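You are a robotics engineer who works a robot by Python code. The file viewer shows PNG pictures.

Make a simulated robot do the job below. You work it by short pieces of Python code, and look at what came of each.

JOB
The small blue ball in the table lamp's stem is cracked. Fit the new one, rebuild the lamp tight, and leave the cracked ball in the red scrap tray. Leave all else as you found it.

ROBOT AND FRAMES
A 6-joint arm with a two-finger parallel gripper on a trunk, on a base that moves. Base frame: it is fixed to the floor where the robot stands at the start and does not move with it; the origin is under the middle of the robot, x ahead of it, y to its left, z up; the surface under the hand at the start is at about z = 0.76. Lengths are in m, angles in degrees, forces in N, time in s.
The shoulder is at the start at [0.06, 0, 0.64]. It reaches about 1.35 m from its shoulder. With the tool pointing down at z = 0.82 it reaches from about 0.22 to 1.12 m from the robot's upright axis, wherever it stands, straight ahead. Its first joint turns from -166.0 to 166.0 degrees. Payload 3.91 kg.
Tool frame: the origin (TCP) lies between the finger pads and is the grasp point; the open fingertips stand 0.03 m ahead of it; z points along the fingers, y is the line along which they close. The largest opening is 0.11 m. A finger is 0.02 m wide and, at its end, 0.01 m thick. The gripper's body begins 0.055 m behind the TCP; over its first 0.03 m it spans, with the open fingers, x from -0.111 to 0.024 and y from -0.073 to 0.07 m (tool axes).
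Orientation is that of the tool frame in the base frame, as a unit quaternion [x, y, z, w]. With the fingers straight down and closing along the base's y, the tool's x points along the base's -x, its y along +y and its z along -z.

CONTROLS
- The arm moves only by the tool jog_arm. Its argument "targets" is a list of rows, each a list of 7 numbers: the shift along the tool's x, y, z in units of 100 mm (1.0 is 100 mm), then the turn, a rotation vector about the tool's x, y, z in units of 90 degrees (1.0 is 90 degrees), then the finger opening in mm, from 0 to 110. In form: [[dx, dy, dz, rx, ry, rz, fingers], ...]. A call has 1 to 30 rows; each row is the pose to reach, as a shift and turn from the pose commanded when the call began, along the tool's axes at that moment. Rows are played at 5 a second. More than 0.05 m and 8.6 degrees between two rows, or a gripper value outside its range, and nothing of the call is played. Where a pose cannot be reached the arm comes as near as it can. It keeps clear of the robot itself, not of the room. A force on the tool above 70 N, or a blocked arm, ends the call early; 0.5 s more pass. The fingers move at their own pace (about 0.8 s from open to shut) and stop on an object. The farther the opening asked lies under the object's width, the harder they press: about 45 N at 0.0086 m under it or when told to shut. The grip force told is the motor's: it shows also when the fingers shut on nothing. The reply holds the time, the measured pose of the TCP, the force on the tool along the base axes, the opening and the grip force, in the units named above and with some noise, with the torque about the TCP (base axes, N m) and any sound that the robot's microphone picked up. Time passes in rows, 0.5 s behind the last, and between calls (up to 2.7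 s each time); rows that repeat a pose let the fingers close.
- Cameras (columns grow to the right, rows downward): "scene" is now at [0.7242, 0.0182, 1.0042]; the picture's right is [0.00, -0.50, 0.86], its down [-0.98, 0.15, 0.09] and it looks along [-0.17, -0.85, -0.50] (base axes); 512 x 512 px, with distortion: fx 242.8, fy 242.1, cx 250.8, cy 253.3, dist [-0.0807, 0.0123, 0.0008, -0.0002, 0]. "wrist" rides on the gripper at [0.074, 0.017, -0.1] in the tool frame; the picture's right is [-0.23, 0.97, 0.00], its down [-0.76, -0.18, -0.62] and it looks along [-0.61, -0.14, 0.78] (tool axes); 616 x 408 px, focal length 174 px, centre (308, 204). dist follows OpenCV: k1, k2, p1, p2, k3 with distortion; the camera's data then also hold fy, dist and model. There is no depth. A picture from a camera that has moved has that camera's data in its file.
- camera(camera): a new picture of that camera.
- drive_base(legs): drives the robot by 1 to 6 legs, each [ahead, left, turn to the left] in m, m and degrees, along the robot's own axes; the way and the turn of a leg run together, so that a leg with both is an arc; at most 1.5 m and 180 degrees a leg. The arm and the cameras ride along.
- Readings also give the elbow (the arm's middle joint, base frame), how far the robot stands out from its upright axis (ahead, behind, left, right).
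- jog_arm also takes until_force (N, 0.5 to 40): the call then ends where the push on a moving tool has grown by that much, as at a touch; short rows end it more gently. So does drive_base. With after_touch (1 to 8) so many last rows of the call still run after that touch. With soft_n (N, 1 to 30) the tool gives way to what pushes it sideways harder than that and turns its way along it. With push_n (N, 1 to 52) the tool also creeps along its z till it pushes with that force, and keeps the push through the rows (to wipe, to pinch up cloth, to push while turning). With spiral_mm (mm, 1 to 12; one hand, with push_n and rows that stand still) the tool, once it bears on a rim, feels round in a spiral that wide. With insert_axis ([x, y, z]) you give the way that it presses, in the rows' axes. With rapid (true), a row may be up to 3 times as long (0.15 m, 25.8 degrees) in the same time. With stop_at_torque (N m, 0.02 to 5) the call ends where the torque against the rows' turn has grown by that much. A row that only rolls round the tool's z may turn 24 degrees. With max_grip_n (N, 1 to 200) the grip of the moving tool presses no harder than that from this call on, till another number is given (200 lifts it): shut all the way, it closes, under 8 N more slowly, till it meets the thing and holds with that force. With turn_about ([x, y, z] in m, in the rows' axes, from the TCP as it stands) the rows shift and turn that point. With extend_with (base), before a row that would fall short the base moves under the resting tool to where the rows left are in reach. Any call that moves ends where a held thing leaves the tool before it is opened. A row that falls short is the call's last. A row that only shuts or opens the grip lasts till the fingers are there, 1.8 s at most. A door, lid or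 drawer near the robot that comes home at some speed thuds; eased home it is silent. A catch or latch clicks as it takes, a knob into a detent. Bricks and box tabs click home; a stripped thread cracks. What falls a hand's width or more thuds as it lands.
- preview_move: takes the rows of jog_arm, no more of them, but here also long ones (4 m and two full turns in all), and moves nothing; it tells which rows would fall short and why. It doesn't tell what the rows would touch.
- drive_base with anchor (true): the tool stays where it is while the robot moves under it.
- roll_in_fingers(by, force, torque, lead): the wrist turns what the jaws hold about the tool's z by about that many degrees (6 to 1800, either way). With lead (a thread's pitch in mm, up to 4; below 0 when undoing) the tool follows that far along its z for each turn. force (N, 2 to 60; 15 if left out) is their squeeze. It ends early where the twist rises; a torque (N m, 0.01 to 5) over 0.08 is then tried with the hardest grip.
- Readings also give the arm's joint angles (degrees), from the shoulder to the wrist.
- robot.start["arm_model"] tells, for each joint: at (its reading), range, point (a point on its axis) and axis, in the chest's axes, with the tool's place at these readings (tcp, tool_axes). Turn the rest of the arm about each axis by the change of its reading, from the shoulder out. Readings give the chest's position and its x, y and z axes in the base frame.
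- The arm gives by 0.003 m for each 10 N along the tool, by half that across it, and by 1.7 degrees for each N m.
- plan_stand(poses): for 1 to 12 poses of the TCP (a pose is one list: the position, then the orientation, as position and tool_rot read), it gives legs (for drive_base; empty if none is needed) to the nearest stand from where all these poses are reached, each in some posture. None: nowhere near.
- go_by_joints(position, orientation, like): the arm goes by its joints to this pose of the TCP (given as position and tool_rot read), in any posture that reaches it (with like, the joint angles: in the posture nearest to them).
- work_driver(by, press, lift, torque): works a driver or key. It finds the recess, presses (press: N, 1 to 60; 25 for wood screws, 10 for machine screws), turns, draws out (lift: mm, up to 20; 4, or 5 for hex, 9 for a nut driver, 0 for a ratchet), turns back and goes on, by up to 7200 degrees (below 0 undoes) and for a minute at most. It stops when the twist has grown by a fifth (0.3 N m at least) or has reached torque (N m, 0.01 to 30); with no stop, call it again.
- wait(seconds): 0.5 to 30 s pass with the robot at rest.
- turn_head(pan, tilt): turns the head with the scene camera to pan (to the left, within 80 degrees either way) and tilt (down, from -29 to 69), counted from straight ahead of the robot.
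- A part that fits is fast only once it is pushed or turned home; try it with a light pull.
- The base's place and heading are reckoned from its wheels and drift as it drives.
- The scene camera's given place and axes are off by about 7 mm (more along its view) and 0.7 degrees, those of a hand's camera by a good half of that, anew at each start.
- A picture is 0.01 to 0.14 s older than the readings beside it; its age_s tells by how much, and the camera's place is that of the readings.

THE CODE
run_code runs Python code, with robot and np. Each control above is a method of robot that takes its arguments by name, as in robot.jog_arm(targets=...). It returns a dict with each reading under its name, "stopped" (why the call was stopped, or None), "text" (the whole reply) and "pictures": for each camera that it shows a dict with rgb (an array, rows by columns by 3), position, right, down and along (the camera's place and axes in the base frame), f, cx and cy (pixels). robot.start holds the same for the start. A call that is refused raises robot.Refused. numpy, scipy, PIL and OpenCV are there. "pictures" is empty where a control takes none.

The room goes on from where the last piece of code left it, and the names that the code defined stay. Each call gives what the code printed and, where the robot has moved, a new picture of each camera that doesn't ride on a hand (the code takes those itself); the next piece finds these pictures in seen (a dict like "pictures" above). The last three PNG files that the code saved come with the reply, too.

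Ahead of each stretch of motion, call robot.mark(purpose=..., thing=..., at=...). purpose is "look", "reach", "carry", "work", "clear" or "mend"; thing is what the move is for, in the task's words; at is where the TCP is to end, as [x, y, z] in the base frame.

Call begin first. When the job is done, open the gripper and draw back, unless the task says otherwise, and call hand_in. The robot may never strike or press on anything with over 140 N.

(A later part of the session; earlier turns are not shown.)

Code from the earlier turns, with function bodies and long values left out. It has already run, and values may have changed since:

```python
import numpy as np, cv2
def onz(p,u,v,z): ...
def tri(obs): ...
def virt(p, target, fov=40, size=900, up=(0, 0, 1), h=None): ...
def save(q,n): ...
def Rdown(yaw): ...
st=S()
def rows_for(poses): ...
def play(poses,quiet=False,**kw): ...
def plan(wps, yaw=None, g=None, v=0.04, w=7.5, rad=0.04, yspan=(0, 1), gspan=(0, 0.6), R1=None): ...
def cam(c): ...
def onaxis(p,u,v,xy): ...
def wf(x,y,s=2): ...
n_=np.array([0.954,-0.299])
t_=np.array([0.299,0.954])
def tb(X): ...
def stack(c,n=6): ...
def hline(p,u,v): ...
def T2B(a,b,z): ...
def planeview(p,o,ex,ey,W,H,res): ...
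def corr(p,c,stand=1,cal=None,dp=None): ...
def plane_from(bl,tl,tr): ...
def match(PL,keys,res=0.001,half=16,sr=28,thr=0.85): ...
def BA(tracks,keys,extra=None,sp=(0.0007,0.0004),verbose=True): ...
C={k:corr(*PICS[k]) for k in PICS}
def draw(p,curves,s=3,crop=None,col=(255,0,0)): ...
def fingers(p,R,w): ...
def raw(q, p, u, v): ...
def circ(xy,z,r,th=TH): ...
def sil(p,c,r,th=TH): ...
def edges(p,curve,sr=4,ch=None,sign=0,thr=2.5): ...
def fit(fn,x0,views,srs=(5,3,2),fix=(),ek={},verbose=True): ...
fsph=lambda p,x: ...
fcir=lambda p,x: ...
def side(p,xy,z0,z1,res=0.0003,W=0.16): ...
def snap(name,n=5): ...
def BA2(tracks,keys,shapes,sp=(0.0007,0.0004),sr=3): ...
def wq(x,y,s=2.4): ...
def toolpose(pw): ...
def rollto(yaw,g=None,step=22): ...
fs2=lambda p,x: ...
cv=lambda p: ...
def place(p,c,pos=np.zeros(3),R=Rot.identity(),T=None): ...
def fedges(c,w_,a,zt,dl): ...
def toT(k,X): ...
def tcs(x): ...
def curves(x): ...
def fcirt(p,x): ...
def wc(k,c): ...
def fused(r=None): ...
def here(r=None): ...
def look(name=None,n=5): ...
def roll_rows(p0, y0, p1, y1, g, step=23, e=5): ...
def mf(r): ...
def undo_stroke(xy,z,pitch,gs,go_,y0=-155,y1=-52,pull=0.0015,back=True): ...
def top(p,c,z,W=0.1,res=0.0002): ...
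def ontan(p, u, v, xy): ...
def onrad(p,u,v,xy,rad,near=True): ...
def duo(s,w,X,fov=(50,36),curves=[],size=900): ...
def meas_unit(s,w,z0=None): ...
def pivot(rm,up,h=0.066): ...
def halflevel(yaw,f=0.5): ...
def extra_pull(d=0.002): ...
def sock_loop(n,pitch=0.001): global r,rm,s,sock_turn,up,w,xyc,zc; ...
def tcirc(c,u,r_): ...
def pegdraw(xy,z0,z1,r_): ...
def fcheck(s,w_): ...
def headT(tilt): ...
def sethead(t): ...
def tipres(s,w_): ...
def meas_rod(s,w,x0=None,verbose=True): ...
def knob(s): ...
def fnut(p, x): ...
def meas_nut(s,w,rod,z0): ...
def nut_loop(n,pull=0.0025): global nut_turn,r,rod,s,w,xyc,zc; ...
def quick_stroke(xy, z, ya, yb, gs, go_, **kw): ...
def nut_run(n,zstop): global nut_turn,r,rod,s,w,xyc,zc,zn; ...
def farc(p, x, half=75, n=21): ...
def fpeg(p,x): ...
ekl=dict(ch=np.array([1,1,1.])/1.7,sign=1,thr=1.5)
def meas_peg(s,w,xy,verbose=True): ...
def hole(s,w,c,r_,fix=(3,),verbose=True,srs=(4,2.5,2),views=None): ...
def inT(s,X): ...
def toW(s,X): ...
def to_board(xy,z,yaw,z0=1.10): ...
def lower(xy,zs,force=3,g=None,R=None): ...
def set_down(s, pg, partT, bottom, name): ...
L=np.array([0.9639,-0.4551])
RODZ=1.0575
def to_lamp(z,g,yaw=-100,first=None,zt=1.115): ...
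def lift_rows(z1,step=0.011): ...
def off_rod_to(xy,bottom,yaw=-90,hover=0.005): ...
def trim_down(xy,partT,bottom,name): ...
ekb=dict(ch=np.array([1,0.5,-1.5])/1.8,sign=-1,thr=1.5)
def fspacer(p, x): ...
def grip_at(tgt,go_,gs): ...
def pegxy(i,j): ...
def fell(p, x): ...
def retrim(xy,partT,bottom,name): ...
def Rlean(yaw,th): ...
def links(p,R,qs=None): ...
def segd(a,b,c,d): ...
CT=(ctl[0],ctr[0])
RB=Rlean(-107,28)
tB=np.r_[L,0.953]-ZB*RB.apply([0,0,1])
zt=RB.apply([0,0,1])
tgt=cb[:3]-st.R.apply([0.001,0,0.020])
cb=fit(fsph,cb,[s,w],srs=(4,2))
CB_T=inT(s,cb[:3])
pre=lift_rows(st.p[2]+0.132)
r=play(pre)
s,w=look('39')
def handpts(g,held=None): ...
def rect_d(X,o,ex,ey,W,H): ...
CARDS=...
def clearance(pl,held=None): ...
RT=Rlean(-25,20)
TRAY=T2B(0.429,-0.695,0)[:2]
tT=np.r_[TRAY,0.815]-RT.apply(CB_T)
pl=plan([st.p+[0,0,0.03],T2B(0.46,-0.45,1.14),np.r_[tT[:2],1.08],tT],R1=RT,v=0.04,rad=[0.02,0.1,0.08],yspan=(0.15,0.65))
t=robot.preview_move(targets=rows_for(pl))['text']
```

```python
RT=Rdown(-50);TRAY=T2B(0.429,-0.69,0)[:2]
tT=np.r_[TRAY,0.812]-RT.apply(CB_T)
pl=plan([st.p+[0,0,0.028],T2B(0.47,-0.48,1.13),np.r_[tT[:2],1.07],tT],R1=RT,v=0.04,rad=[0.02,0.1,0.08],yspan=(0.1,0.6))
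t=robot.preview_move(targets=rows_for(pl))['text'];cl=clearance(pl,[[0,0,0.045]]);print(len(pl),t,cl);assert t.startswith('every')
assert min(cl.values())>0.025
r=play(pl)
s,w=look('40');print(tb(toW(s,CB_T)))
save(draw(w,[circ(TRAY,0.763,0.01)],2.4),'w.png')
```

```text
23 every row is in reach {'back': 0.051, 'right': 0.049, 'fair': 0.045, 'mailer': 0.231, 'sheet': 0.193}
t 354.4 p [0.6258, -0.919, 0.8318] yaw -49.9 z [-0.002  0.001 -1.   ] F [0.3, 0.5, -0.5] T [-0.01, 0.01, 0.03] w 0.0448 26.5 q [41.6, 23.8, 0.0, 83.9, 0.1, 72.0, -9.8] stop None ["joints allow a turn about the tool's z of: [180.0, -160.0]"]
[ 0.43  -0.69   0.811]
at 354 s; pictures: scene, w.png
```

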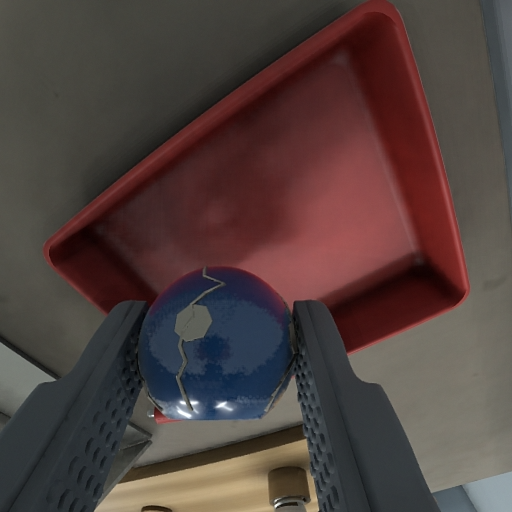

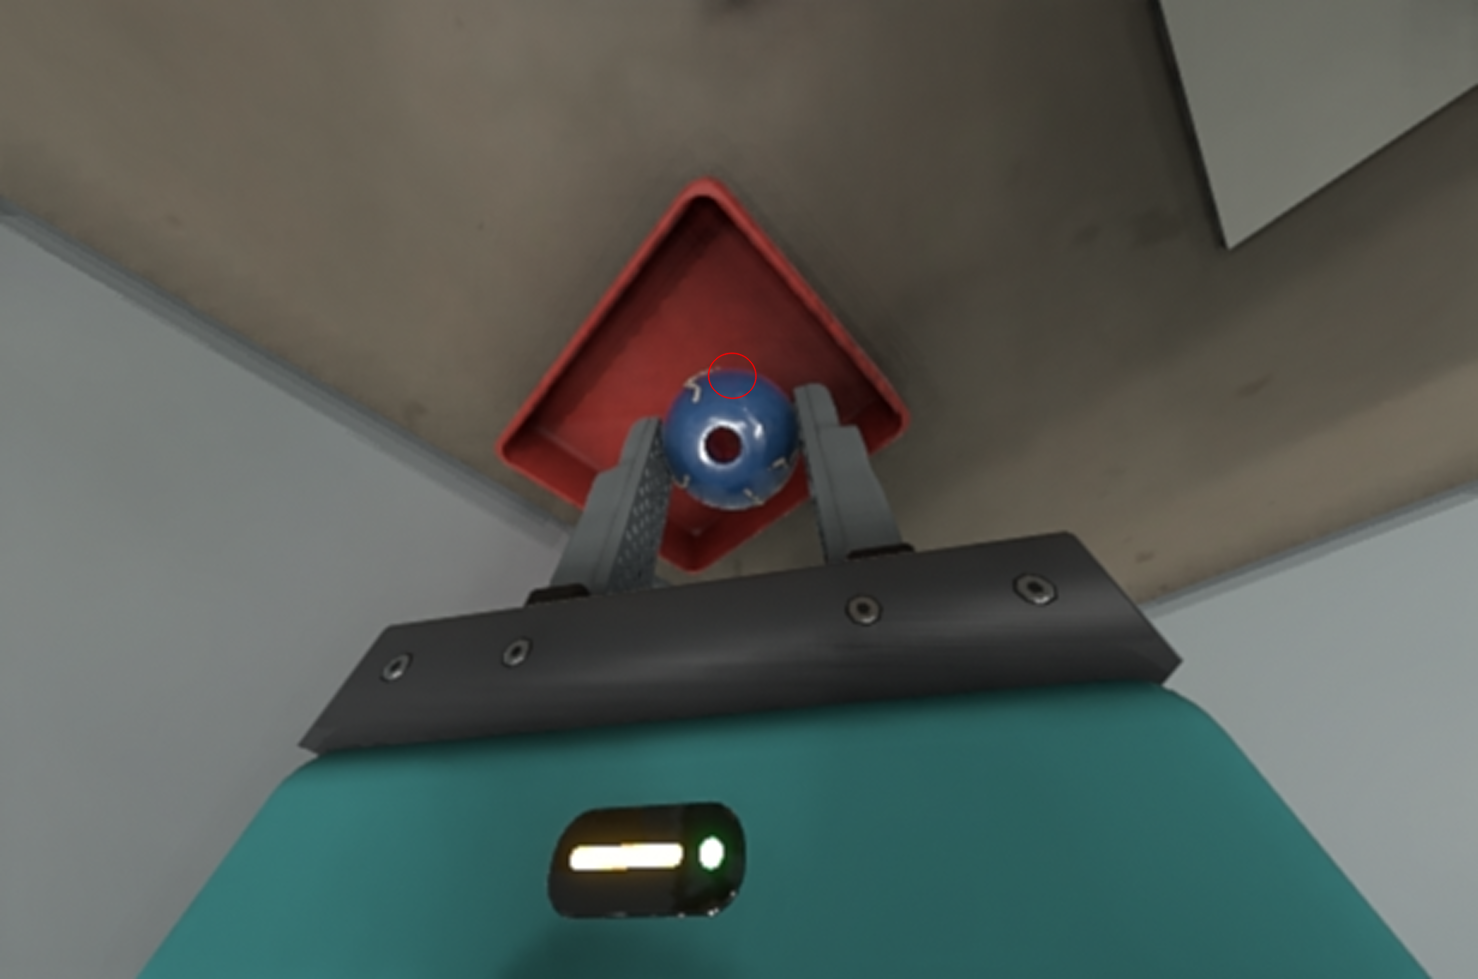

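```python
here();r=lower(st.p[:2],list(np.arange(st.p[2]-0.004,0.800,-0.004)),force=3)
print(fused()[0]);assert r['stopped'] and r['position'][2]<0.812
robot.mark(purpose='clear',thing='cracked small blue ball',at=[*TRAY,0.9])
here();r=play([(st.p.copy(),st.R,60)]*2)
s,w=look('41');save(cv2.resize(w['rgb'][60:260,190:420],None,fx=4,fy=4,interpolation=cv2.INTER_CUBIC),'w.png')
sa,sb=onz(C['4s'],255,227,0.779),onz(C['4s'],255,252,0.779);cap_=tri([(C['4s'],227,143),(C['2s'],210,259),(C['3w'],*wf(590,594))])[0];print(tb(sa),tb(sb),tb(cap_))
NB=np.array([0.6718,-0.170,0.7933])
nb=fit(fsph,[*NB,0.023],[C['36s'],C['33s'],C['37w'],C['39s']],srs=(5,3,2))
def seg_d(X,a,b):
    u=np.clip((X-a)@(b-a)/((b-a)@(b-a)),0,1);return np.linalg.norm(X-a-u[:,None]*(b-a),axis=1)
for yaw in(-120,-107,-95,-85,-75):
    R=Rlean(yaw,28);p=NB-R.apply([0,0,0.021]);X=p+R.apply(handpts(58))
    print(yaw,'socket %.3f'%(seg_d(X,sa,sb).min()-0.019),'cap %.3f'%(np.linalg.norm(X-cap_,axis=1).min()-0.025),'lowest',np.round(np.sort(X[:,2])[[0,4]],3),'disc %.3f'%(np.linalg.norm(X-np.r_[pegxy(1,3),0.783],axis=1).min()-0.019),clearance([(p,R,58)]),np.round(links(p,R,[-20,-10,120,0,60,100])[0]))
```

```text
t 356.5 p [0.6253, -0.9191, 0.8089] yaw -49.9 z [-0.001  0.003 -1.   ] F [-0.1, 0.1, 2.0] T [-0.03, -0.01, -0.02] w 0.0448 26.8 q [41.6, 24.4, 0.0, 85.5, 0.1, 69.9, -9.9] stop stopped in row 8: the force on the tool changed by as much as was asked; the commanded pose now lies on the row's line, as far along as the tool got ["joints allow a turn about the tool's z of: [180.0, -160.0]", "stopped in row 8: the force on the tool changed by as much as was asked; the commanded pose now lies on the row's line, as far along as the tool got"]
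[ 0.6255 -0.9188  0.8086]
t 357.2 p [0.6252, -0.9195, 0.8092] yaw -49.9 z [-0.001  0.003 -1.   ] F [-0.1, -0.1, 0.6] T [-0.01, 0.0, 0.03] w 0.0596 0.0 q [41.6, 24.4, 0.0, 85.4, 0.1, 70.0, -9.9] stop None ['mean force: [0.12, 0.15, 0.15]', "joints allow a turn about the tool's z of: [180.0, -160.0]"]
[ 0.24  -0.086  0.779] [ 0.183 -0.086  0.779] [ 0.396 -0.038  0.77 ]
[ 0.6718 -0.1702  0.7925  0.0228] n [41, 28, 73, 73] med px 0.39
-120 socket 0.023 cap 0.095 lowest [0.781 0.803] disc 0.021 {'back': 0.42, 'right': 0.68, 'fair': 0.086, 'mailer': 0.047, 'sheet': 0.261} [-11. -12. 133.  33.  53.  94.]
-107 socket 0.021 cap 0.087 lowest [0.781 0.803] disc 0.020 {'back': 0.414, 'right': 0.683, 'fair': 0.065, 'mailer': 0.045, 'sheet': 0.252} [-10. -10. 131.  33.  59.  82.]
-95 socket 0.017 cap 0.073 lowest [0.781 0.803] disc 0.020 {'back': 0.392, 'right': 0.68, 'fair': 0.042, 'mailer': 0.044, 'sheet': 0.24} [-10.  -8. 129.  31.  65.  72.]
-85 socket 0.019 cap 0.060 lowest [0.781 0.803] disc 0.018 {'back': 0.377, 'right': 0.683, 'fair': 0.033, 'mailer': 0.042, 'sheet': 0.232} [-10.  -6. 127.  29.  69.  64.]
-75 socket 0.029 cap 0.049 lowest [0.781 0.803] disc 0.020 {'back': 0.357, 'right': 0.693, 'fair': 0.025, 'mailer': 0.043, 'sheet': 0.229} [-11.  -4. 125.  27.  72.  56.]
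at 357 s; pictures: scene, w.png
```

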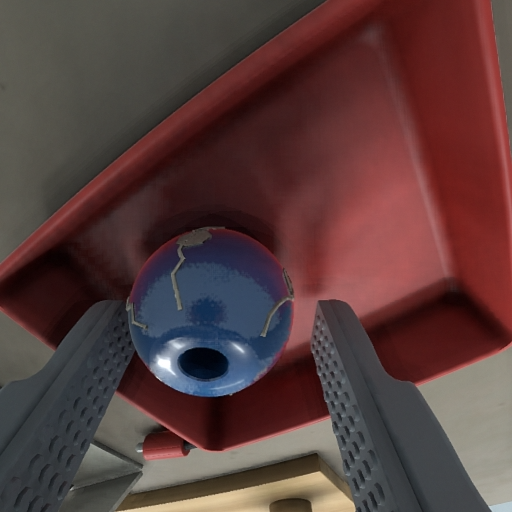

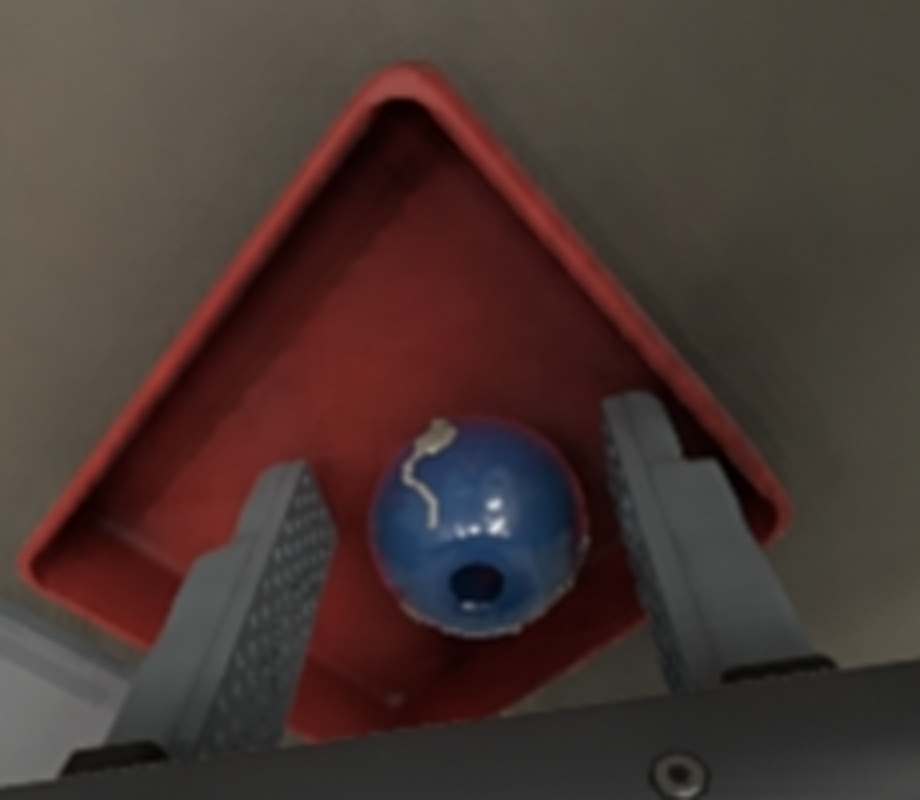

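```python
NB=np.array([0.6718,-0.1702,0.7928]);tN=NB-RB.apply([0,0,0.021])
robot.mark(purpose='reach',thing='new small blue ball',at=list(tN))
here()
pl=plan([np.r_[st.p[:2],1.02],T2B(0.27,-0.52,1.08),T2B(0.235,-0.05,1.02),tN+[0,0,0.12],tN+[0,0,0.018]],R1=RB,g=60,v=0.046,rad=[0.08,0.1,0.1,0.05],yspan=(0.25,0.85))
t=robot.preview_move(targets=rows_for(pl))['text'];cl=clearance(pl);print(len(pl),t,cl);assert t.startswith('every') and len(pl)<=30
assert min(cl.values())>0.03
r=play(pl)
s,w=look('42');nb=fit(fsph,[*NB,0.0228],[s,w],srs=(8,4,2));print(inT(s,nb[:3]),s['tool'][1].inv().apply([0,0,1]))
h=hole(s,w,nb[:3]+[0,0,0.020],0.0059,views=[w],fix=(2,3))
save(duo(s,w,NB,fov=(70,40),curves=[sil(s,nb[:3],nb[3]),circ(h[:2],*h[2:])]),'v.png')
```

```text
27 every row is in reach {'back': 0.192, 'right': 0.048, 'fair': 0.068, 'mailer': 0.053, 'sheet': 0.258}
t 363.1 p [0.6701, -0.179, 0.8288] yaw -107.0 z [ 0.139  0.448 -0.883] F [0.2, 0.1, 0.6] T [0.0, 0.0, 0.0] w 0.0596 0.1 q [-10.1, -11.2, 0.0, 129.6, 32.1, 60.8, 83.2] stop None ["joints allow a turn about the tool's z of: [90.0, -250.0]"]
[ 0.6712 -0.1708  0.7927  0.0226] n [73, 73] med px 0.40
[-0.0105 -0.0016  0.0354] [ 0.469   0.0033 -0.8832]
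[ 0.6709 -0.17    0.8127  0.0059] n [73] med px 0.37
at 363 s; pictures: scene, v.png
```

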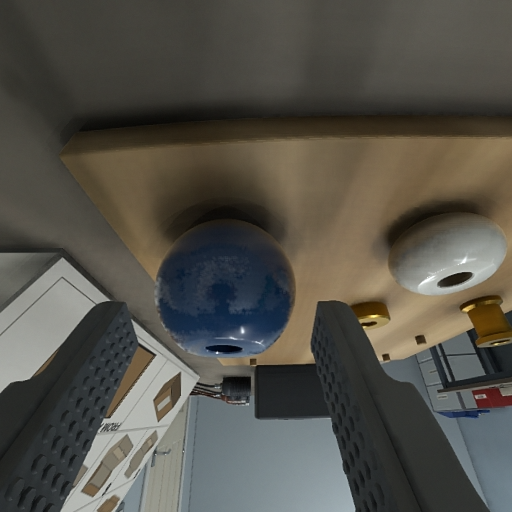

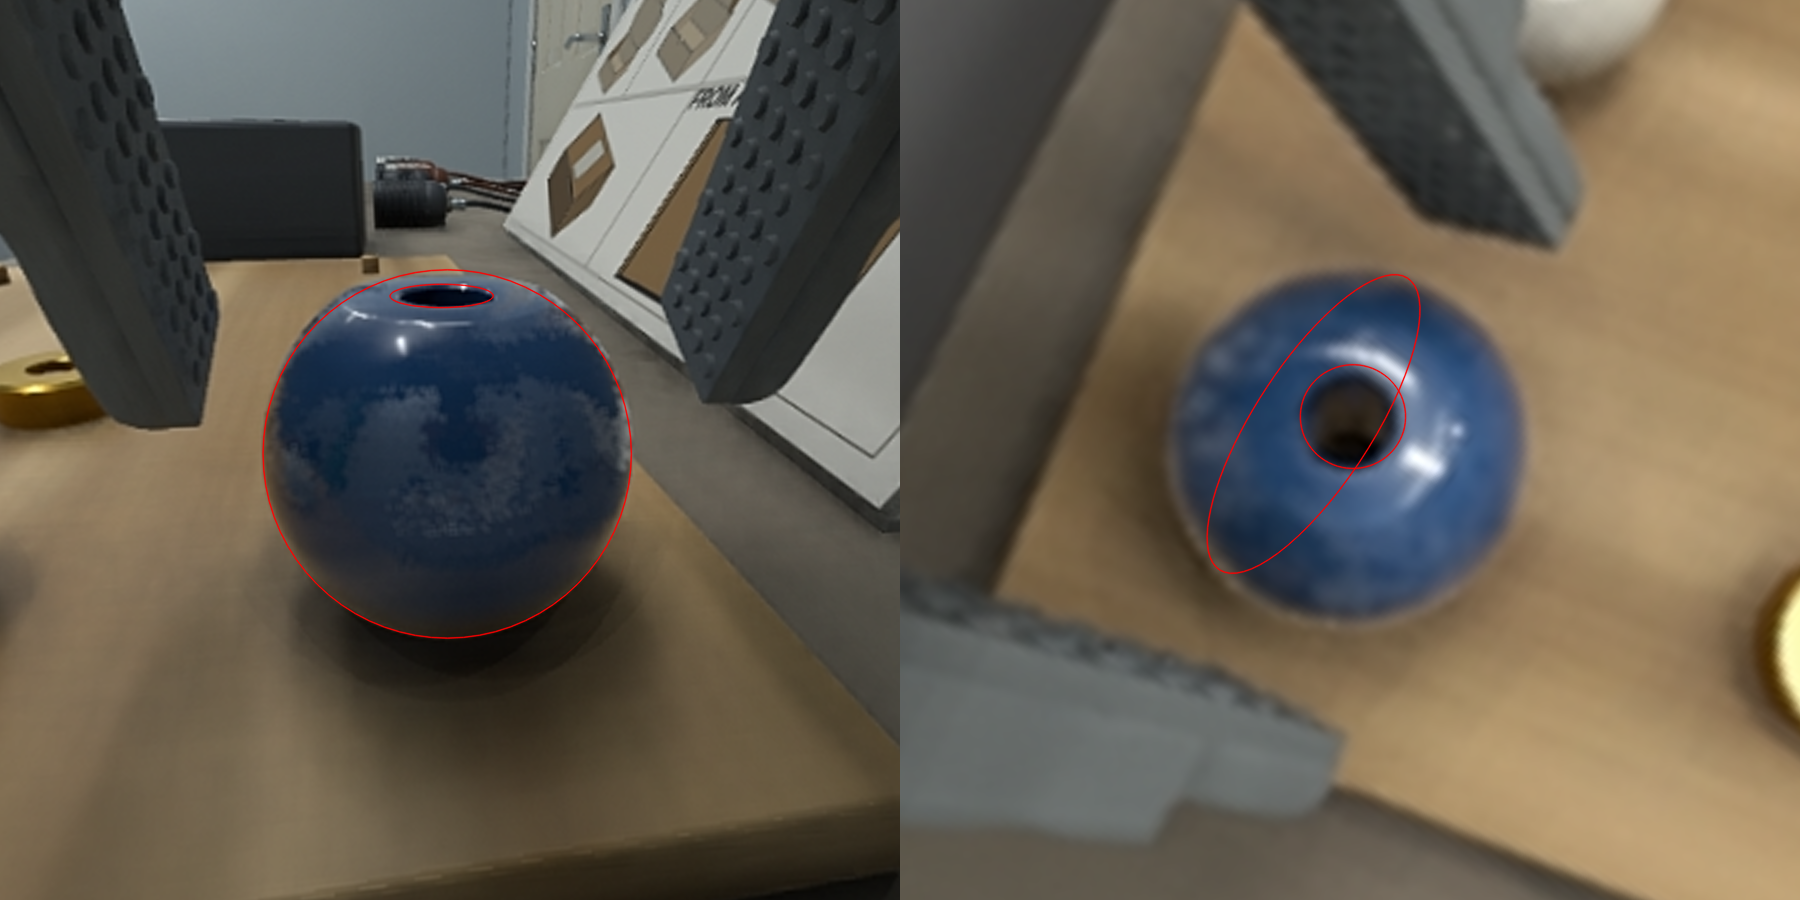

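```python
def fball(p,x): # sphere outline without the flat ends
    c=sil(p,x[:3],x[3]);return c
def meas_ball(s,w,c0,verbose=True):
    x=fit(fsph,[*c0,0.0226],[s,w],srs=(6,3,2),verbose=False)
    keep={id(p):np.abs(sil(p,x[:3],x[3])[:,2]-x[2])<0.0165 for p in(s,w)}
    return fit(lambda p,y:sil(p,y[:3],y[3])[keep[id(p)]],x,[s,w],srs=(2,2),verbose=verbose)
nb=meas_ball(s,w,nb[:3])
st.p,st.R=s['tool'][0].copy(),s['tool'][1]
tgt=nb[:3]-st.R.apply([0.0005,0,0.0205])
r=play(plan([tgt],g=54,v=0.008))
s,w=look('43');nb=meas_ball(s,w,nb[:3]);e=inT(s,nb[:3])-[0.0005,0,0.0205];print(e)
st.p,st.R=s['tool'][0].copy(),s['tool'][1];tgt=st.p+st.R.apply(e*[0.5,0.9,0.5])
r=play([(tgt,st.R,52),(tgt,st.R,52),(tgt,st.R,37.5),(tgt,st.R,37.5)]);print(mf(r))
s,w=look('44');nb=meas_ball(s,w,nb[:3]);NB_T=inT(s,nb[:3]);print(NB_T)
h=hole(s,w,nb[:3]+[0,0,0.020],0.0055,views=[w],fix=(2,));print(h[:2]-nb[:2])
```

```text
[ 0.6712 -0.1708  0.7927  0.0226] n [51, 73] med px 0.40
t 364.8 p [0.6663, -0.1802, 0.8092] yaw -106.9 z [ 0.136  0.449 -0.883] F [0.8, 0.9, 0.8] T [0.01, 0.01, -0.02] w 0.0548 0.0 q [-9.8, -10.6, 0.0, 131.2, 32.6, 59.2, 81.6] stop None ["joints allow a turn about the tool's z of: [90.0, -250.0]"]
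[ 0.6706 -0.1707  0.7929  0.0226] n [43, 73] med px 0.36
[ 0.0006  0.0009 -0.0006]
t 366.2 p [0.6667, -0.1805, 0.8109] yaw -107.0 z [ 0.137  0.449 -0.883] F [1.3, 0.8, 0.6] T [0.0, 0.0, 0.01] w 0.0442 35.9 q [-9.8, -10.5, 0.0, 131.0, 32.5, 59.4, 81.8] stop None ['mean force: [-0.48, -0.14, -0.57]', "joints allow a turn about the tool's z of: [90.0, -250.0]"]
[-0.48 -0.14 -0.57]
[ 0.6699 -0.1711  0.7934  0.0227] n [41, 73] med px 0.33
[ 0.0003 -0.0003  0.0204]
[ 0.6701 -0.1705  0.8134  0.0056] n [73] med px 0.21
[0.0003 0.0006]
at 366 s; pictures: scene
```

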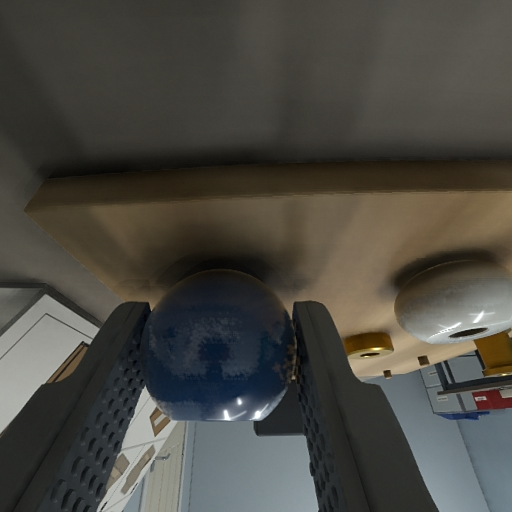

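```python
here();Rg=st.R
tH=np.r_[L,RODZ+0.020+0.008]-Rg.apply(NB_T)
robot.mark(purpose='carry',thing='new small blue ball',at=list(tB))
pre=[(st.p+[0,0,dz],Rg,st.g) for dz in(0.003,0.01,0.022)];keep=st.p.copy();st.p=pre[-1][0].copy()
pl=pre+plan([np.r_[st.p[:2],0.95],T2B(0.36,-0.06,1.125),tH+[0,0,0.03],tH],v=0.036,rad=[0.06,0.1,0.025]);st.p=keep
t=robot.preview_move(targets=rows_for(pl))['text'];cl=clearance(pl,[[-0.011,0,0.04]]);print(len(pl),t,cl);assert t.startswith('every') and len(pl)<=30 and min(cl.values())>0.03
r=play(pl)
s,w=look('45');nb=meas_ball(s,w,toW(s,NB_T));print(inT(s,nb[:3]))
h=hole(s,w,nb[:3]+[0,0,0.020],0.0055,views=[w],fix=(2,));print(h[:2]-nb[:2])
def fshaft(p,x,z0=0.95,z1=1.025):
    d=p['position'][:2]-x[:2];D=np.linalg.norm(d);a=np.arctan2(d[1],d[0]);b=np.arccos(x[2]/D);zs=np.linspace(z0,z1,25)
    l=[np.c_[np.tile(x[:2]+x[2]*np.array([np.cos(a+sg*b),np.sin(a+sg*b)]),(25,1)),zs[::sg]] for sg in(1,-1)]
    return np.vstack(l)
sh=fit(fshaft,[*L,0.0048],[s],srs=(4,2))
lo=fit(fspacer,[*L,0.9335,0.0138],[s],srs=(3,2),ek=ekb,fix=(3,))
save(np.hstack([draw(virt(s,np.r_[L,1.06],44,900),[circ(L,RODZ,0.0032),circ(nb[:2],nb[2]-0.020,0.0055),fshaft(s,sh)],1),draw(virt(w,nb[:3],30,900,up=(1,0,0)),[circ(L,RODZ,0.0032),circ(h[:2],*h[2:])],1)]),'v.png')
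```

```text
23 every row is in reach {'back': 0.05, 'right': 0.498, 'fair': 0.066, 'mailer': 0.057, 'sheet': 0.188}
t 371.3 p [0.963, -0.4628, 1.1054] yaw -107.0 z [ 0.135  0.45  -0.883] F [-0.7, -0.4, 0.0] T [-0.03, -0.01, 0.0] w 0.0442 35.2 q [7.4, 21.4, 0.0, 61.4, 28.1, 100.3, 85.8] stop None ["joints allow a turn about the tool's z of: [80.0, -250.0]"]
[ 0.9655 -0.4525  1.087   0.0229] n [41, 73] med px 0.38
[ 0.001  -0.0002  0.0211]
[ 0.9655 -0.453   1.107   0.0058] n [68] med px 0.18
[ 0.0001 -0.0004]
[ 0.9657 -0.4529  0.0049] n [50] med px 0.23
[ 0.965  -0.4548  0.9321  0.0138] n [39] med px 0.14
at 371 s; pictures: scene, v.png
```

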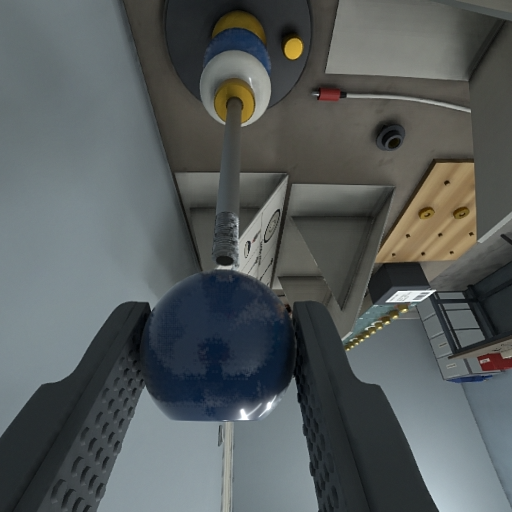

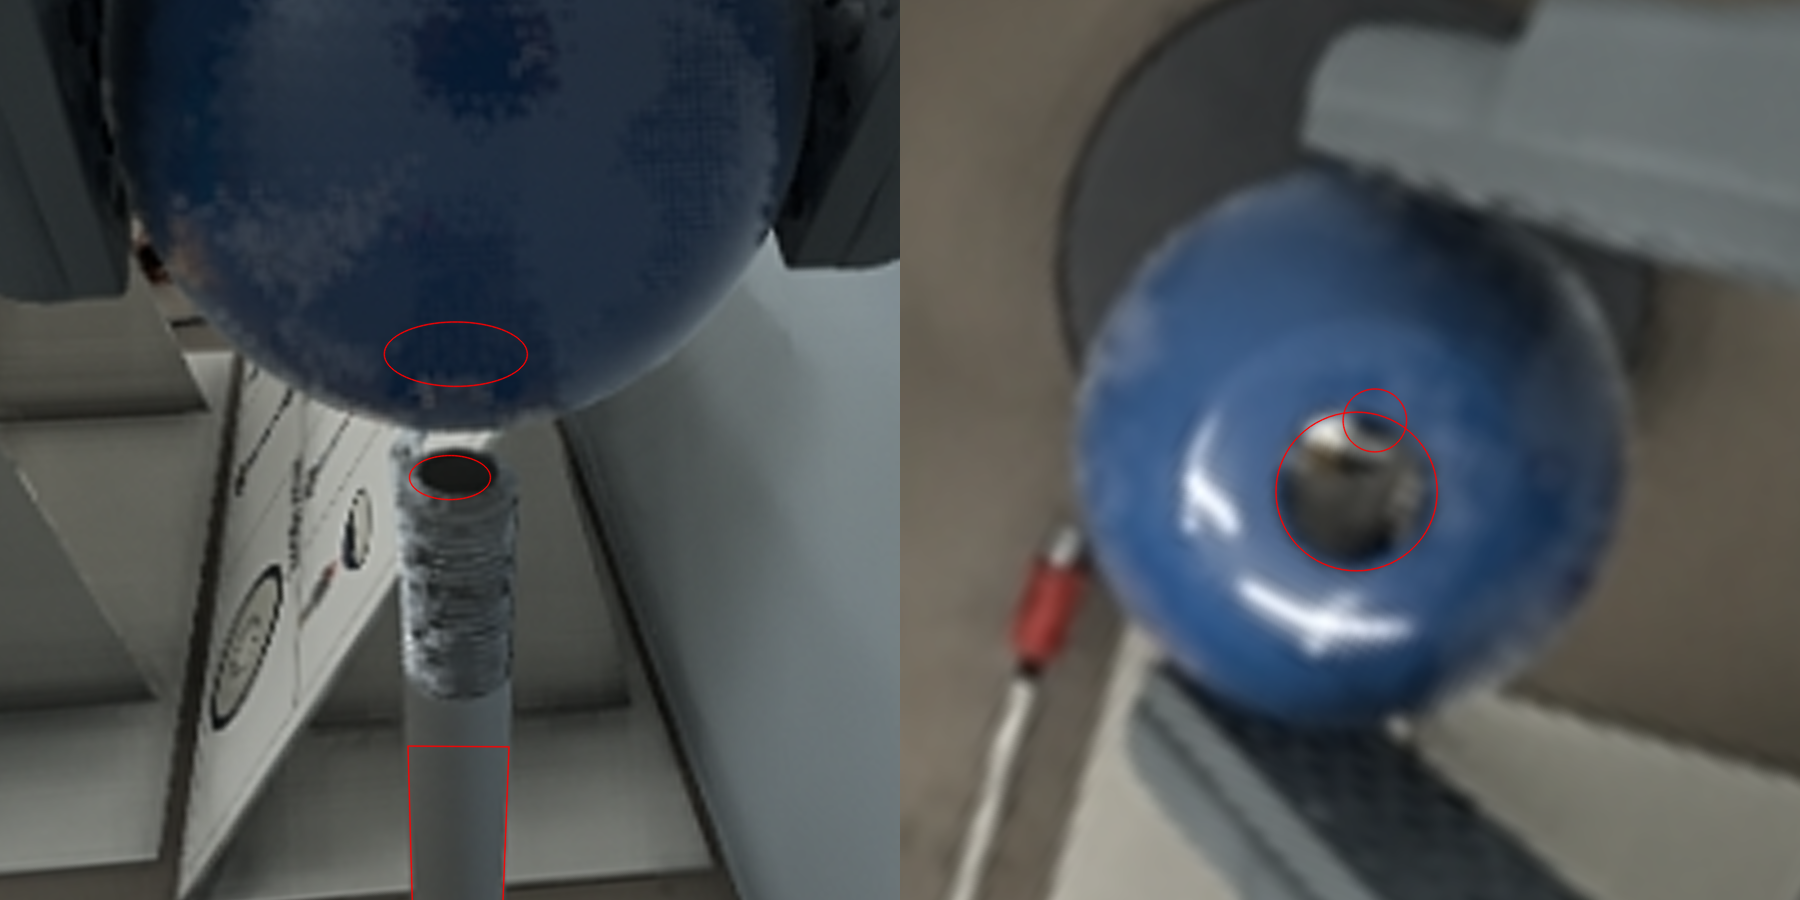

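```python
tip=fit(fcir,[*L,RODZ,0.0032],[s],srs=(3,2),fix=(2,3),ek=ekl)
NB_T=np.array([0.0007,-0.0002,0.0208])
def rod_here(s):
    # across the view from the shaft's outline, along it from the fused pose
    sh=fit(fshaft,[*L,0.0049],[s],srs=(4,2),fix=(2,),verbose=False);v=L-s['position'][:2];v/=np.linalg.norm(v);u=np.array([-v[1],v[0]])
    d=sh[:2]-s['position'][:2];D=np.linalg.norm(L-s['position'][:2]);return L+u*(d@u)*D/(d@v)
print(rod_here(s),toW(s,NB_T))
rodxy=(tip[:2]+rod_here(s))/2
st.p,st.R=s['tool'][0].copy(),s['tool'][1]
d=np.r_[rodxy,RODZ+0.0203+0.0025]-toW(s,NB_T);print(d)
r=play([(st.p+d*f,st.R,st.g) for f in([.6,.6,.3],[1,1,.7],[1,1,1])])
s,w=look('46');print(rod_here(s),toW(s,NB_T),rod_here(s)-toW(s,NB_T)[:2])
lo=fit(fspacer,[*L,0.9335,0.0138],[s],srs=(3,2),ek=ekb,fix=(2,3))
save(np.hstack([draw(virt(s,np.r_[L,1.06],44,700),[circ(L,RODZ,0.005)],1),draw(virt(w,toW(s,NB_T),30,700,up=(1,0,0)),[circ(L,RODZ,0.0032)],1)]),'v.png')
```

```text
[ 0.9648 -0.4545  1.0575  0.0032] n [73] med px 0.39
[ 0.9646 -0.4554] [ 0.9653 -0.4529  1.0871]
[-0.0006 -0.0021 -0.0068]
t 372.3 p [0.9606, -0.4677, 1.0972] yaw -107.1 z [ 0.134  0.449 -0.883] F [0.2, 0.5, -0.6] T [0.01, 0.01, 0.02] w 0.0442 35.6 q [7.6, 21.3, 0.0, 62.2, 28.0, 99.7, 85.2] stop None ["joints allow a turn about the tool's z of: [80.0, -250.0]"]
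[ 0.964  -0.4552] [ 0.9638 -0.457   1.0794] [0.0002 0.0019]
[ 0.964  -0.4557  0.9335  0.0138] n [39] med px 0.19
at 372 s; pictures: scene, v.png
```

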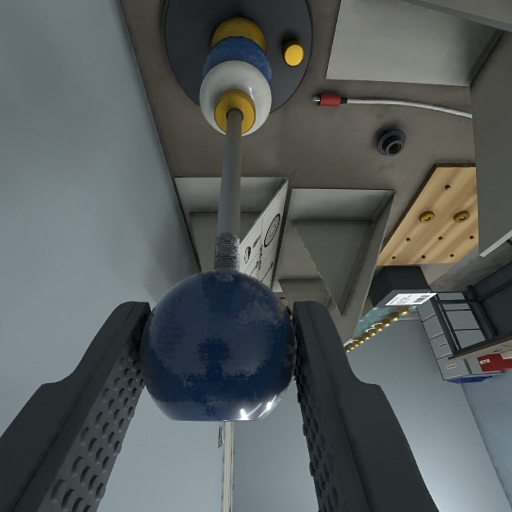

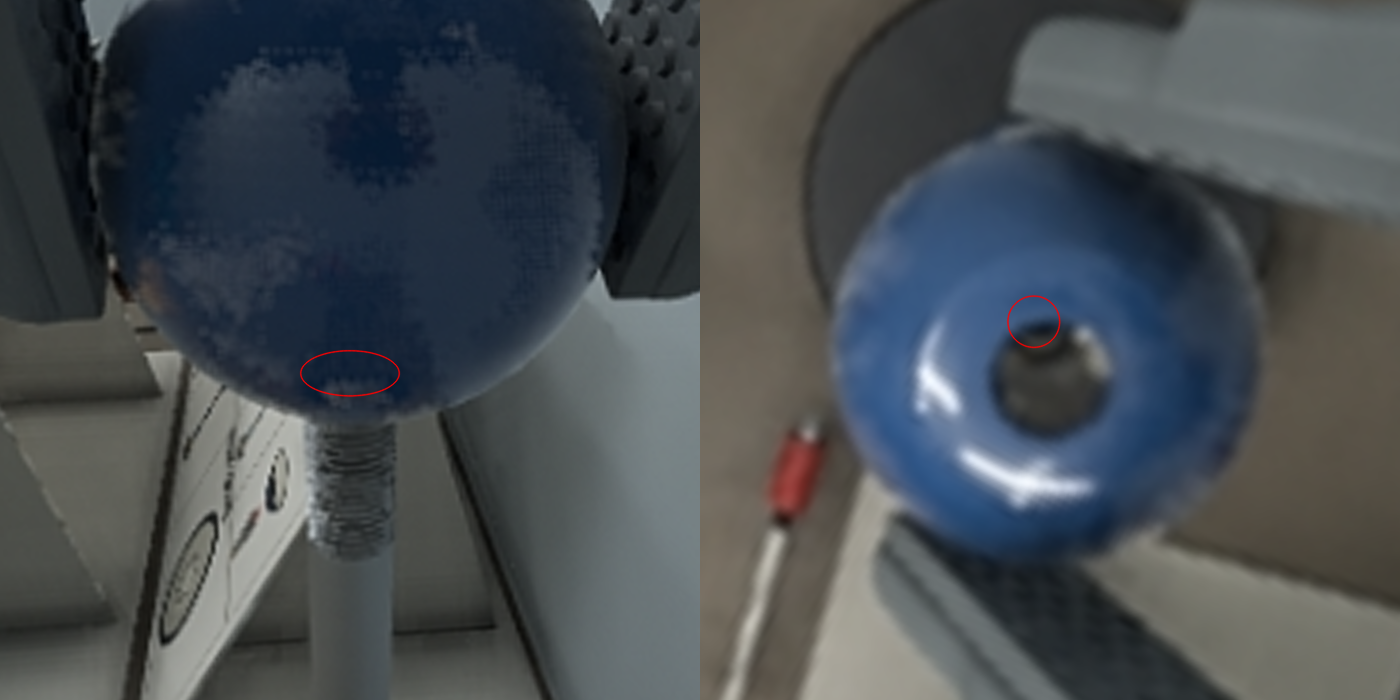

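```python
st.p,st.R=s['tool'][0].copy(),s['tool'][1]
d=np.array([0.0002,0.0016,0.0]);r=play([(st.p+d,st.R,st.g)]*2)
s,w=look('47');print(rod_here(s),toW(s,NB_T),rod_here(s)-toW(s,NB_T)[:2])
lo=fit(fspacer,[*L,0.9335,0.0138],[s],srs=(3,2),ek=ekb,fix=(2,3))
save(np.hstack([draw(virt(s,np.r_[L,1.06],44,700),[circ(L,RODZ,0.005)],1),draw(virt(w,toW(s,NB_T),30,700,up=(1,0,0)),[circ(L,RODZ,0.0032)],1)]),'v.png')
```

```text
t 372.8 p [0.9608, -0.465, 1.0967] yaw -107.0 z [ 0.135  0.448 -0.884] F [-0.7, -0.3, -1.0] T [-0.01, -0.03, -0.02] w 0.0442 35.6 q [7.5, 21.2, 0.0, 62.5, 28.0, 99.6, 85.2] stop None ["joints allow a turn about the tool's z of: [80.0, -250.0]"]
[ 0.964  -0.4551] [ 0.9636 -0.4545  1.079 ] [ 0.0004 -0.0006]
[ 0.9643 -0.4548  0.9335  0.0138] n [39] med px 0.19
at 373 s; pictures: scene, v.png
```

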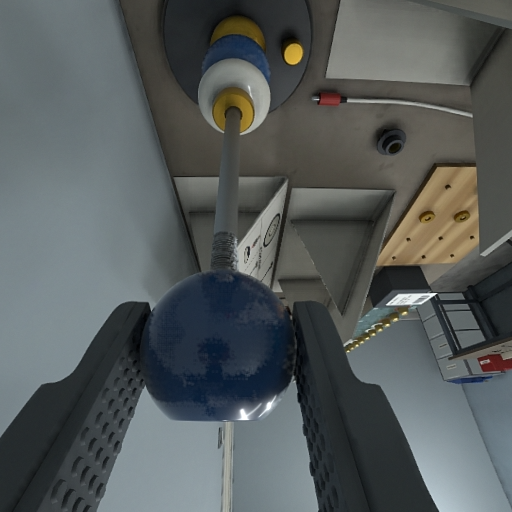

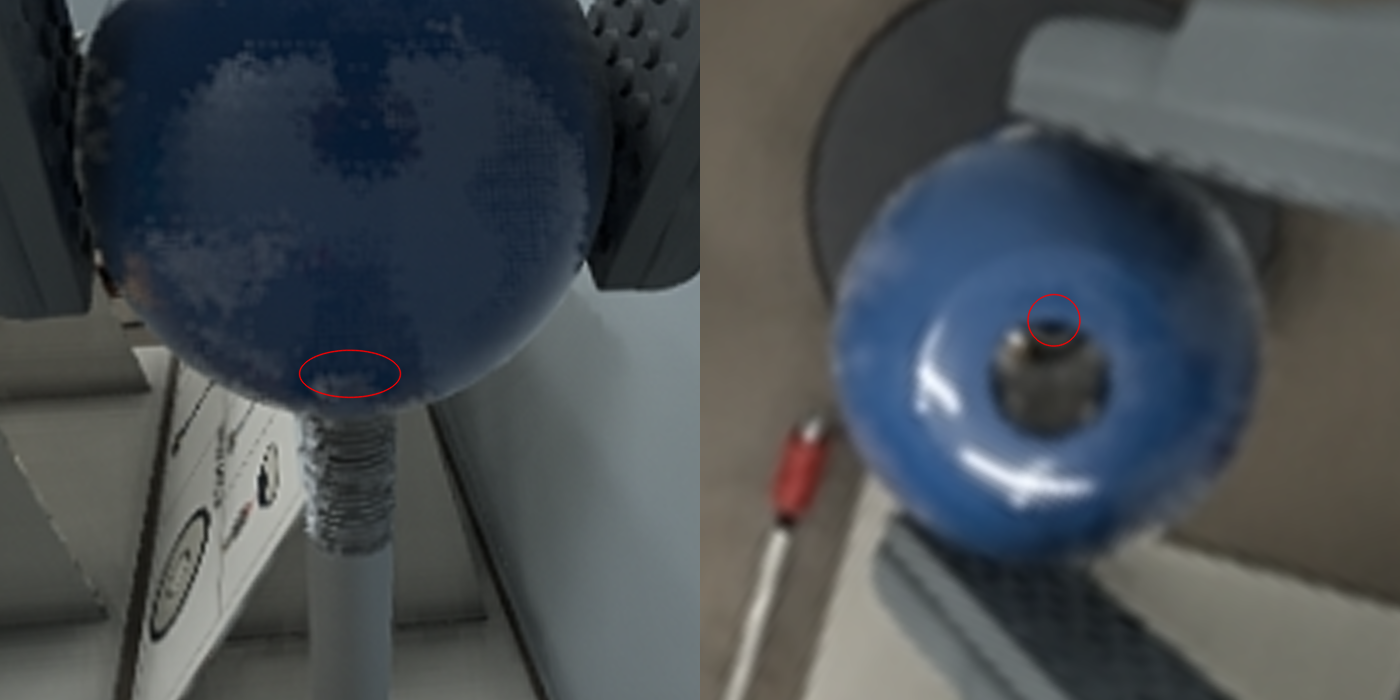

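```python
def slide(xy,z0,z1,force=9,step=0.009):
    zs=[z0-0.0005,z0-0.002,z0-0.004,z0-0.007];z=z0-0.007
    n=max(1,int(np.ceil((z-(z1+0.006))/step)))
    if z>z1+0.007: zs+=list(np.linspace(z,z1+0.006,n+1)[1:])
    zs+=[x for x in(z1+0.003,z1+0.0005,z1-0.002,z1-0.0045,z1-0.007) if x<zs[-1]-0.001]
    return lower(xy,zs,force=force)
st.p,st.R=s['tool'][0].copy(),s['tool'][1]
z1=st.p[2]-(toW(s,NB_T)[2]-0.9531)
r=slide(st.p[:2]+[0.0004,-0.0003],st.p[2],z1)
s,w=look('48');print(toW(s,NB_T),mf(r));nb=meas_ball(s,w,toW(s,NB_T))
save(cv2.resize(w['rgb'][60:300,150:460],None,fx=4,fy=4,interpolation=cv2.INTER_CUBIC),'w.png')
```

```text
t 375.2 p [0.9621, -0.4654, 1.0751] yaw -107.0 z [ 0.136  0.446 -0.884] F [-1.2, -0.3, 0.3] T [0.0, 0.0, 0.02] w 0.0442 35.1 q [7.5, 20.9, 0.0, 65.2, 27.8, 97.5, 84.0] stop stopped in row 7: the force on the tool changed by as much as was asked; the commanded pose now lies on the row's line, as far along as the tool got ["joints allow a turn about the tool's z of: [80.0, -250.0]", "stopped in row 7: the force on the tool changed by as much as was asked; the commanded pose now lies on the row's line, as far along as the tool got"]
[ 0.9647 -0.4555  1.0575] [-1.2 -0.3  0.3]
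[ 0.9648 -0.4551  1.0573  0.0229] n [41, 73] med px 0.39
at 375 s; pictures: scene, w.png
```

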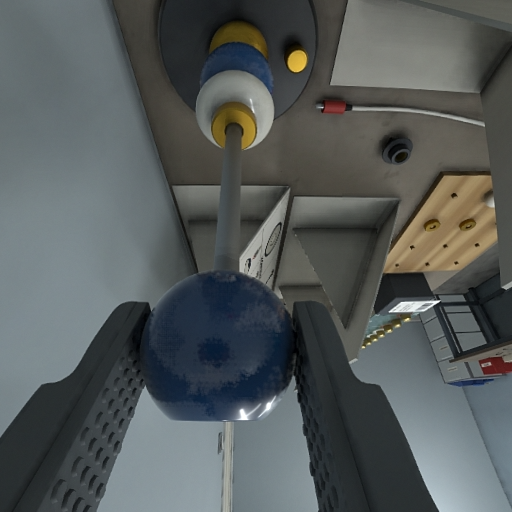

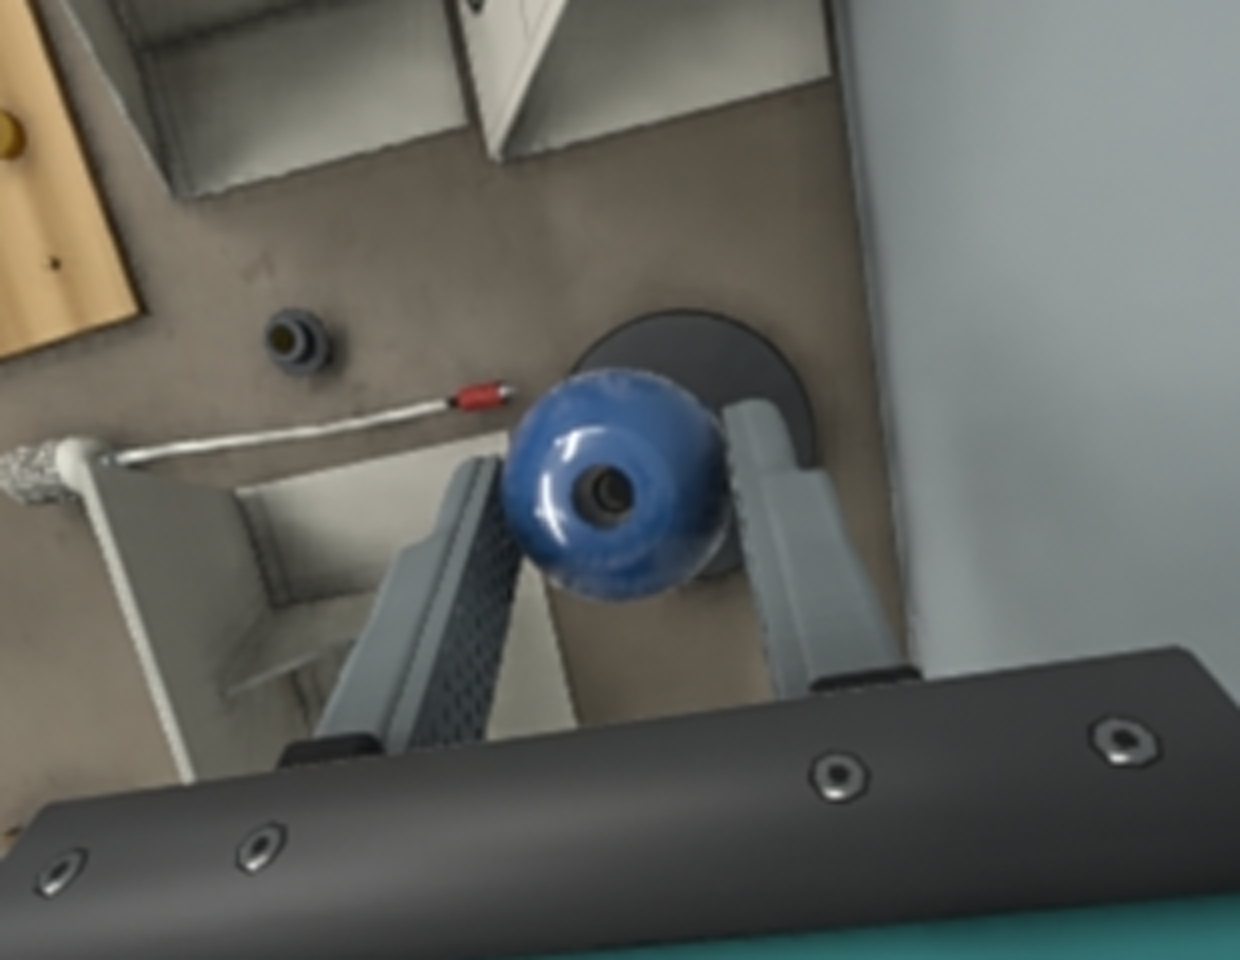

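```python
print(rod_here(s))
st.p,st.R=s['tool'][0].copy(),s['tool'][1]
z1=st.p[2]-(toW(s,NB_T)[2]-0.9531);xy=st.p[:2]+[-0.0007,0.0003]
st.p=st.p.copy()
r=slide(xy,st.p[2]+0.001,z1)
s,w=look('48');print(toW(s,NB_T),mf(r));nb=meas_ball(s,w,toW(s,NB_T))
save(cv2.resize(w['rgb'][60:300,150:460],None,fx=4,fy=4,interpolation=cv2.INTER_CUBIC),'w.png')
```

```text
[ 0.9642 -0.4552]
t 381.4 p [0.9614, -0.4656, 0.9716] yaw -106.9 z [ 0.136  0.451 -0.882] F [-0.5, 0.9, 1.2] T [0.04, -0.03, -0.05] w 0.0442 35.5 q [7.6, 20.2, 0.0, 77.1, 27.8, 87.5, 78.6] stop stopped in row 20: the force on the tool changed by as much as was asked; the commanded pose now lies on the row's line, as far along as the tool got ["joints allow a turn about the tool's z of: [90.0, -250.0]", "stopped in row 20: the force on the tool changed by as much as was asked; the commanded pose now lies on the row's line, as far along as the tool got"]
[ 0.9646 -0.4554  0.9536] [-0.5  0.9  1.2]
[ 0.9647 -0.4554  0.9534  0.0229] n [41, 73] med px 0.32
at 381 s; pictures: scene, w.png
```

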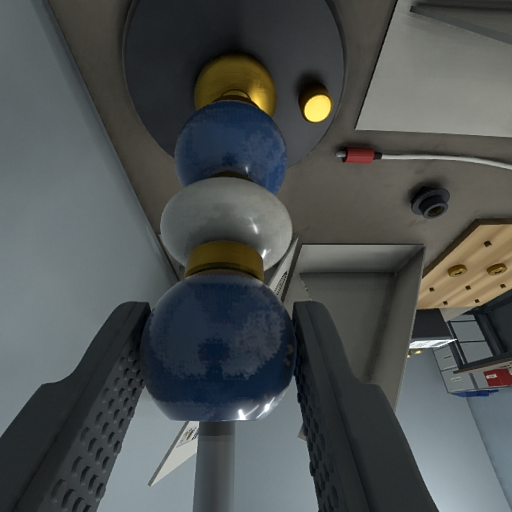

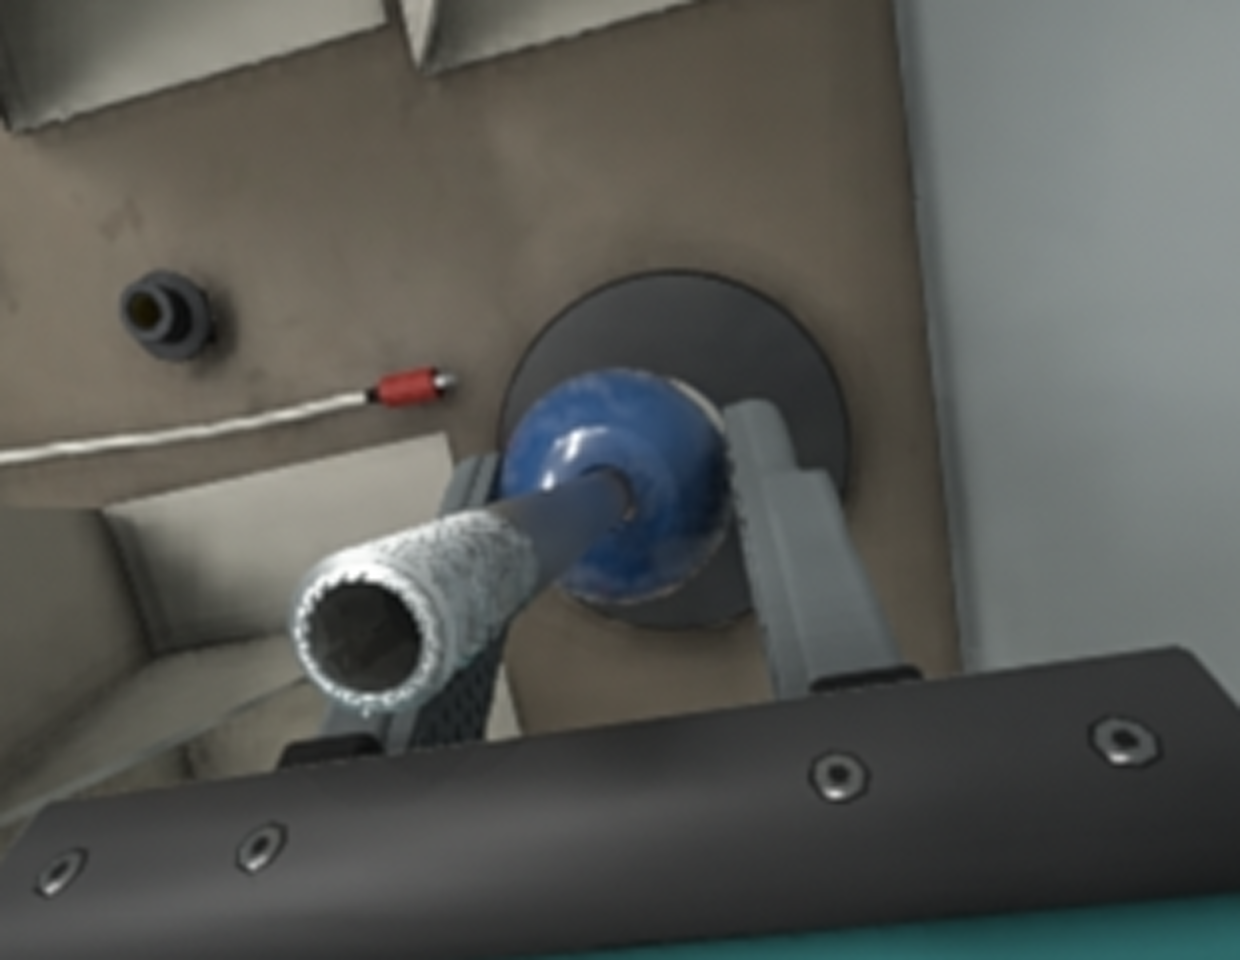

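```python
robot.mark(purpose='clear',thing='new small blue ball',at=list(tB-0.17*zt))
here();r=play([(st.p.copy(),st.R,58)],quiet=True)
xy=np.array([0.6899,-0.0959]);robot.mark(purpose='reach',thing='lower brass spacer',at=[*xy,0.805])
pl=plan([st.p-0.175*zt,T2B(0.38,-0.08,1.12),np.r_[xy,0.93],np.r_[xy,0.812]],yaw=-90,g=39,v=0.038,rad=[0.04,0.1,0.06],yspan=(0.3,0.8),gspan=(0.3,0.7))
t=robot.preview_move(targets=rows_for(pl))['text'];cl=clearance(pl);print(len(pl),t,cl);assert t.startswith('every') and len(pl)<=30 and min(cl.values())>0.03
r=play(pl)
def meas_spacer(s,w,c,verbose=True):
    # bore's mouth in the head camera and the top's rim in both
    x=fit(fcir,[*c,0.0059],[s],srs=(8,4,2),fix=(2,3),ek=ekl,verbose=False)
    return fit(fspacer,[x[0],x[1],c[2]+0.0006,0.0138],[s,w],srs=(3,2),ek=dict(ch=np.array([0,0,1.]),sign=1,thr=1.0),fix=(3,),verbose=verbose),x
s,w=look('49');sp,hx=meas_spacer(s,w,np.r_[xy,0.7827]);print(hx,s['tool'][0])
save(np.hstack([draw(virt(p,np.r_[xy,0.785],f,800),[fspacer(p,sp),circ(hx[:2],*hx[2:])],1) for p,f in((s,50),(w,30))]),'v.png')
```

```text
25 every row is in reach {'back': 0.049, 'right': 0.429, 'fair': 0.063, 'mailer': 0.051, 'sheet': 0.172}
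t 387.9 p [0.6902, -0.0956, 0.81] yaw -90.0 z [ 0.001 -0.004 -1.   ] F [-0.3, -0.7, -1.0] T [0.0, 0.01, -0.01] w 0.0392 0.1 q [-31.8, -5.8, 0.0, 123.9, -0.4, 61.8, 103.9] stop None ["joints allow a turn about the tool's z of: [60.0, -270.0]"]
[ 0.6887 -0.0973  0.7823  0.0138] n [39, 39] med px 0.26
[ 0.6888 -0.0972  0.7827  0.0059] [ 0.6898 -0.0946  0.8109]
at 388 s; pictures: scene, v.png
```

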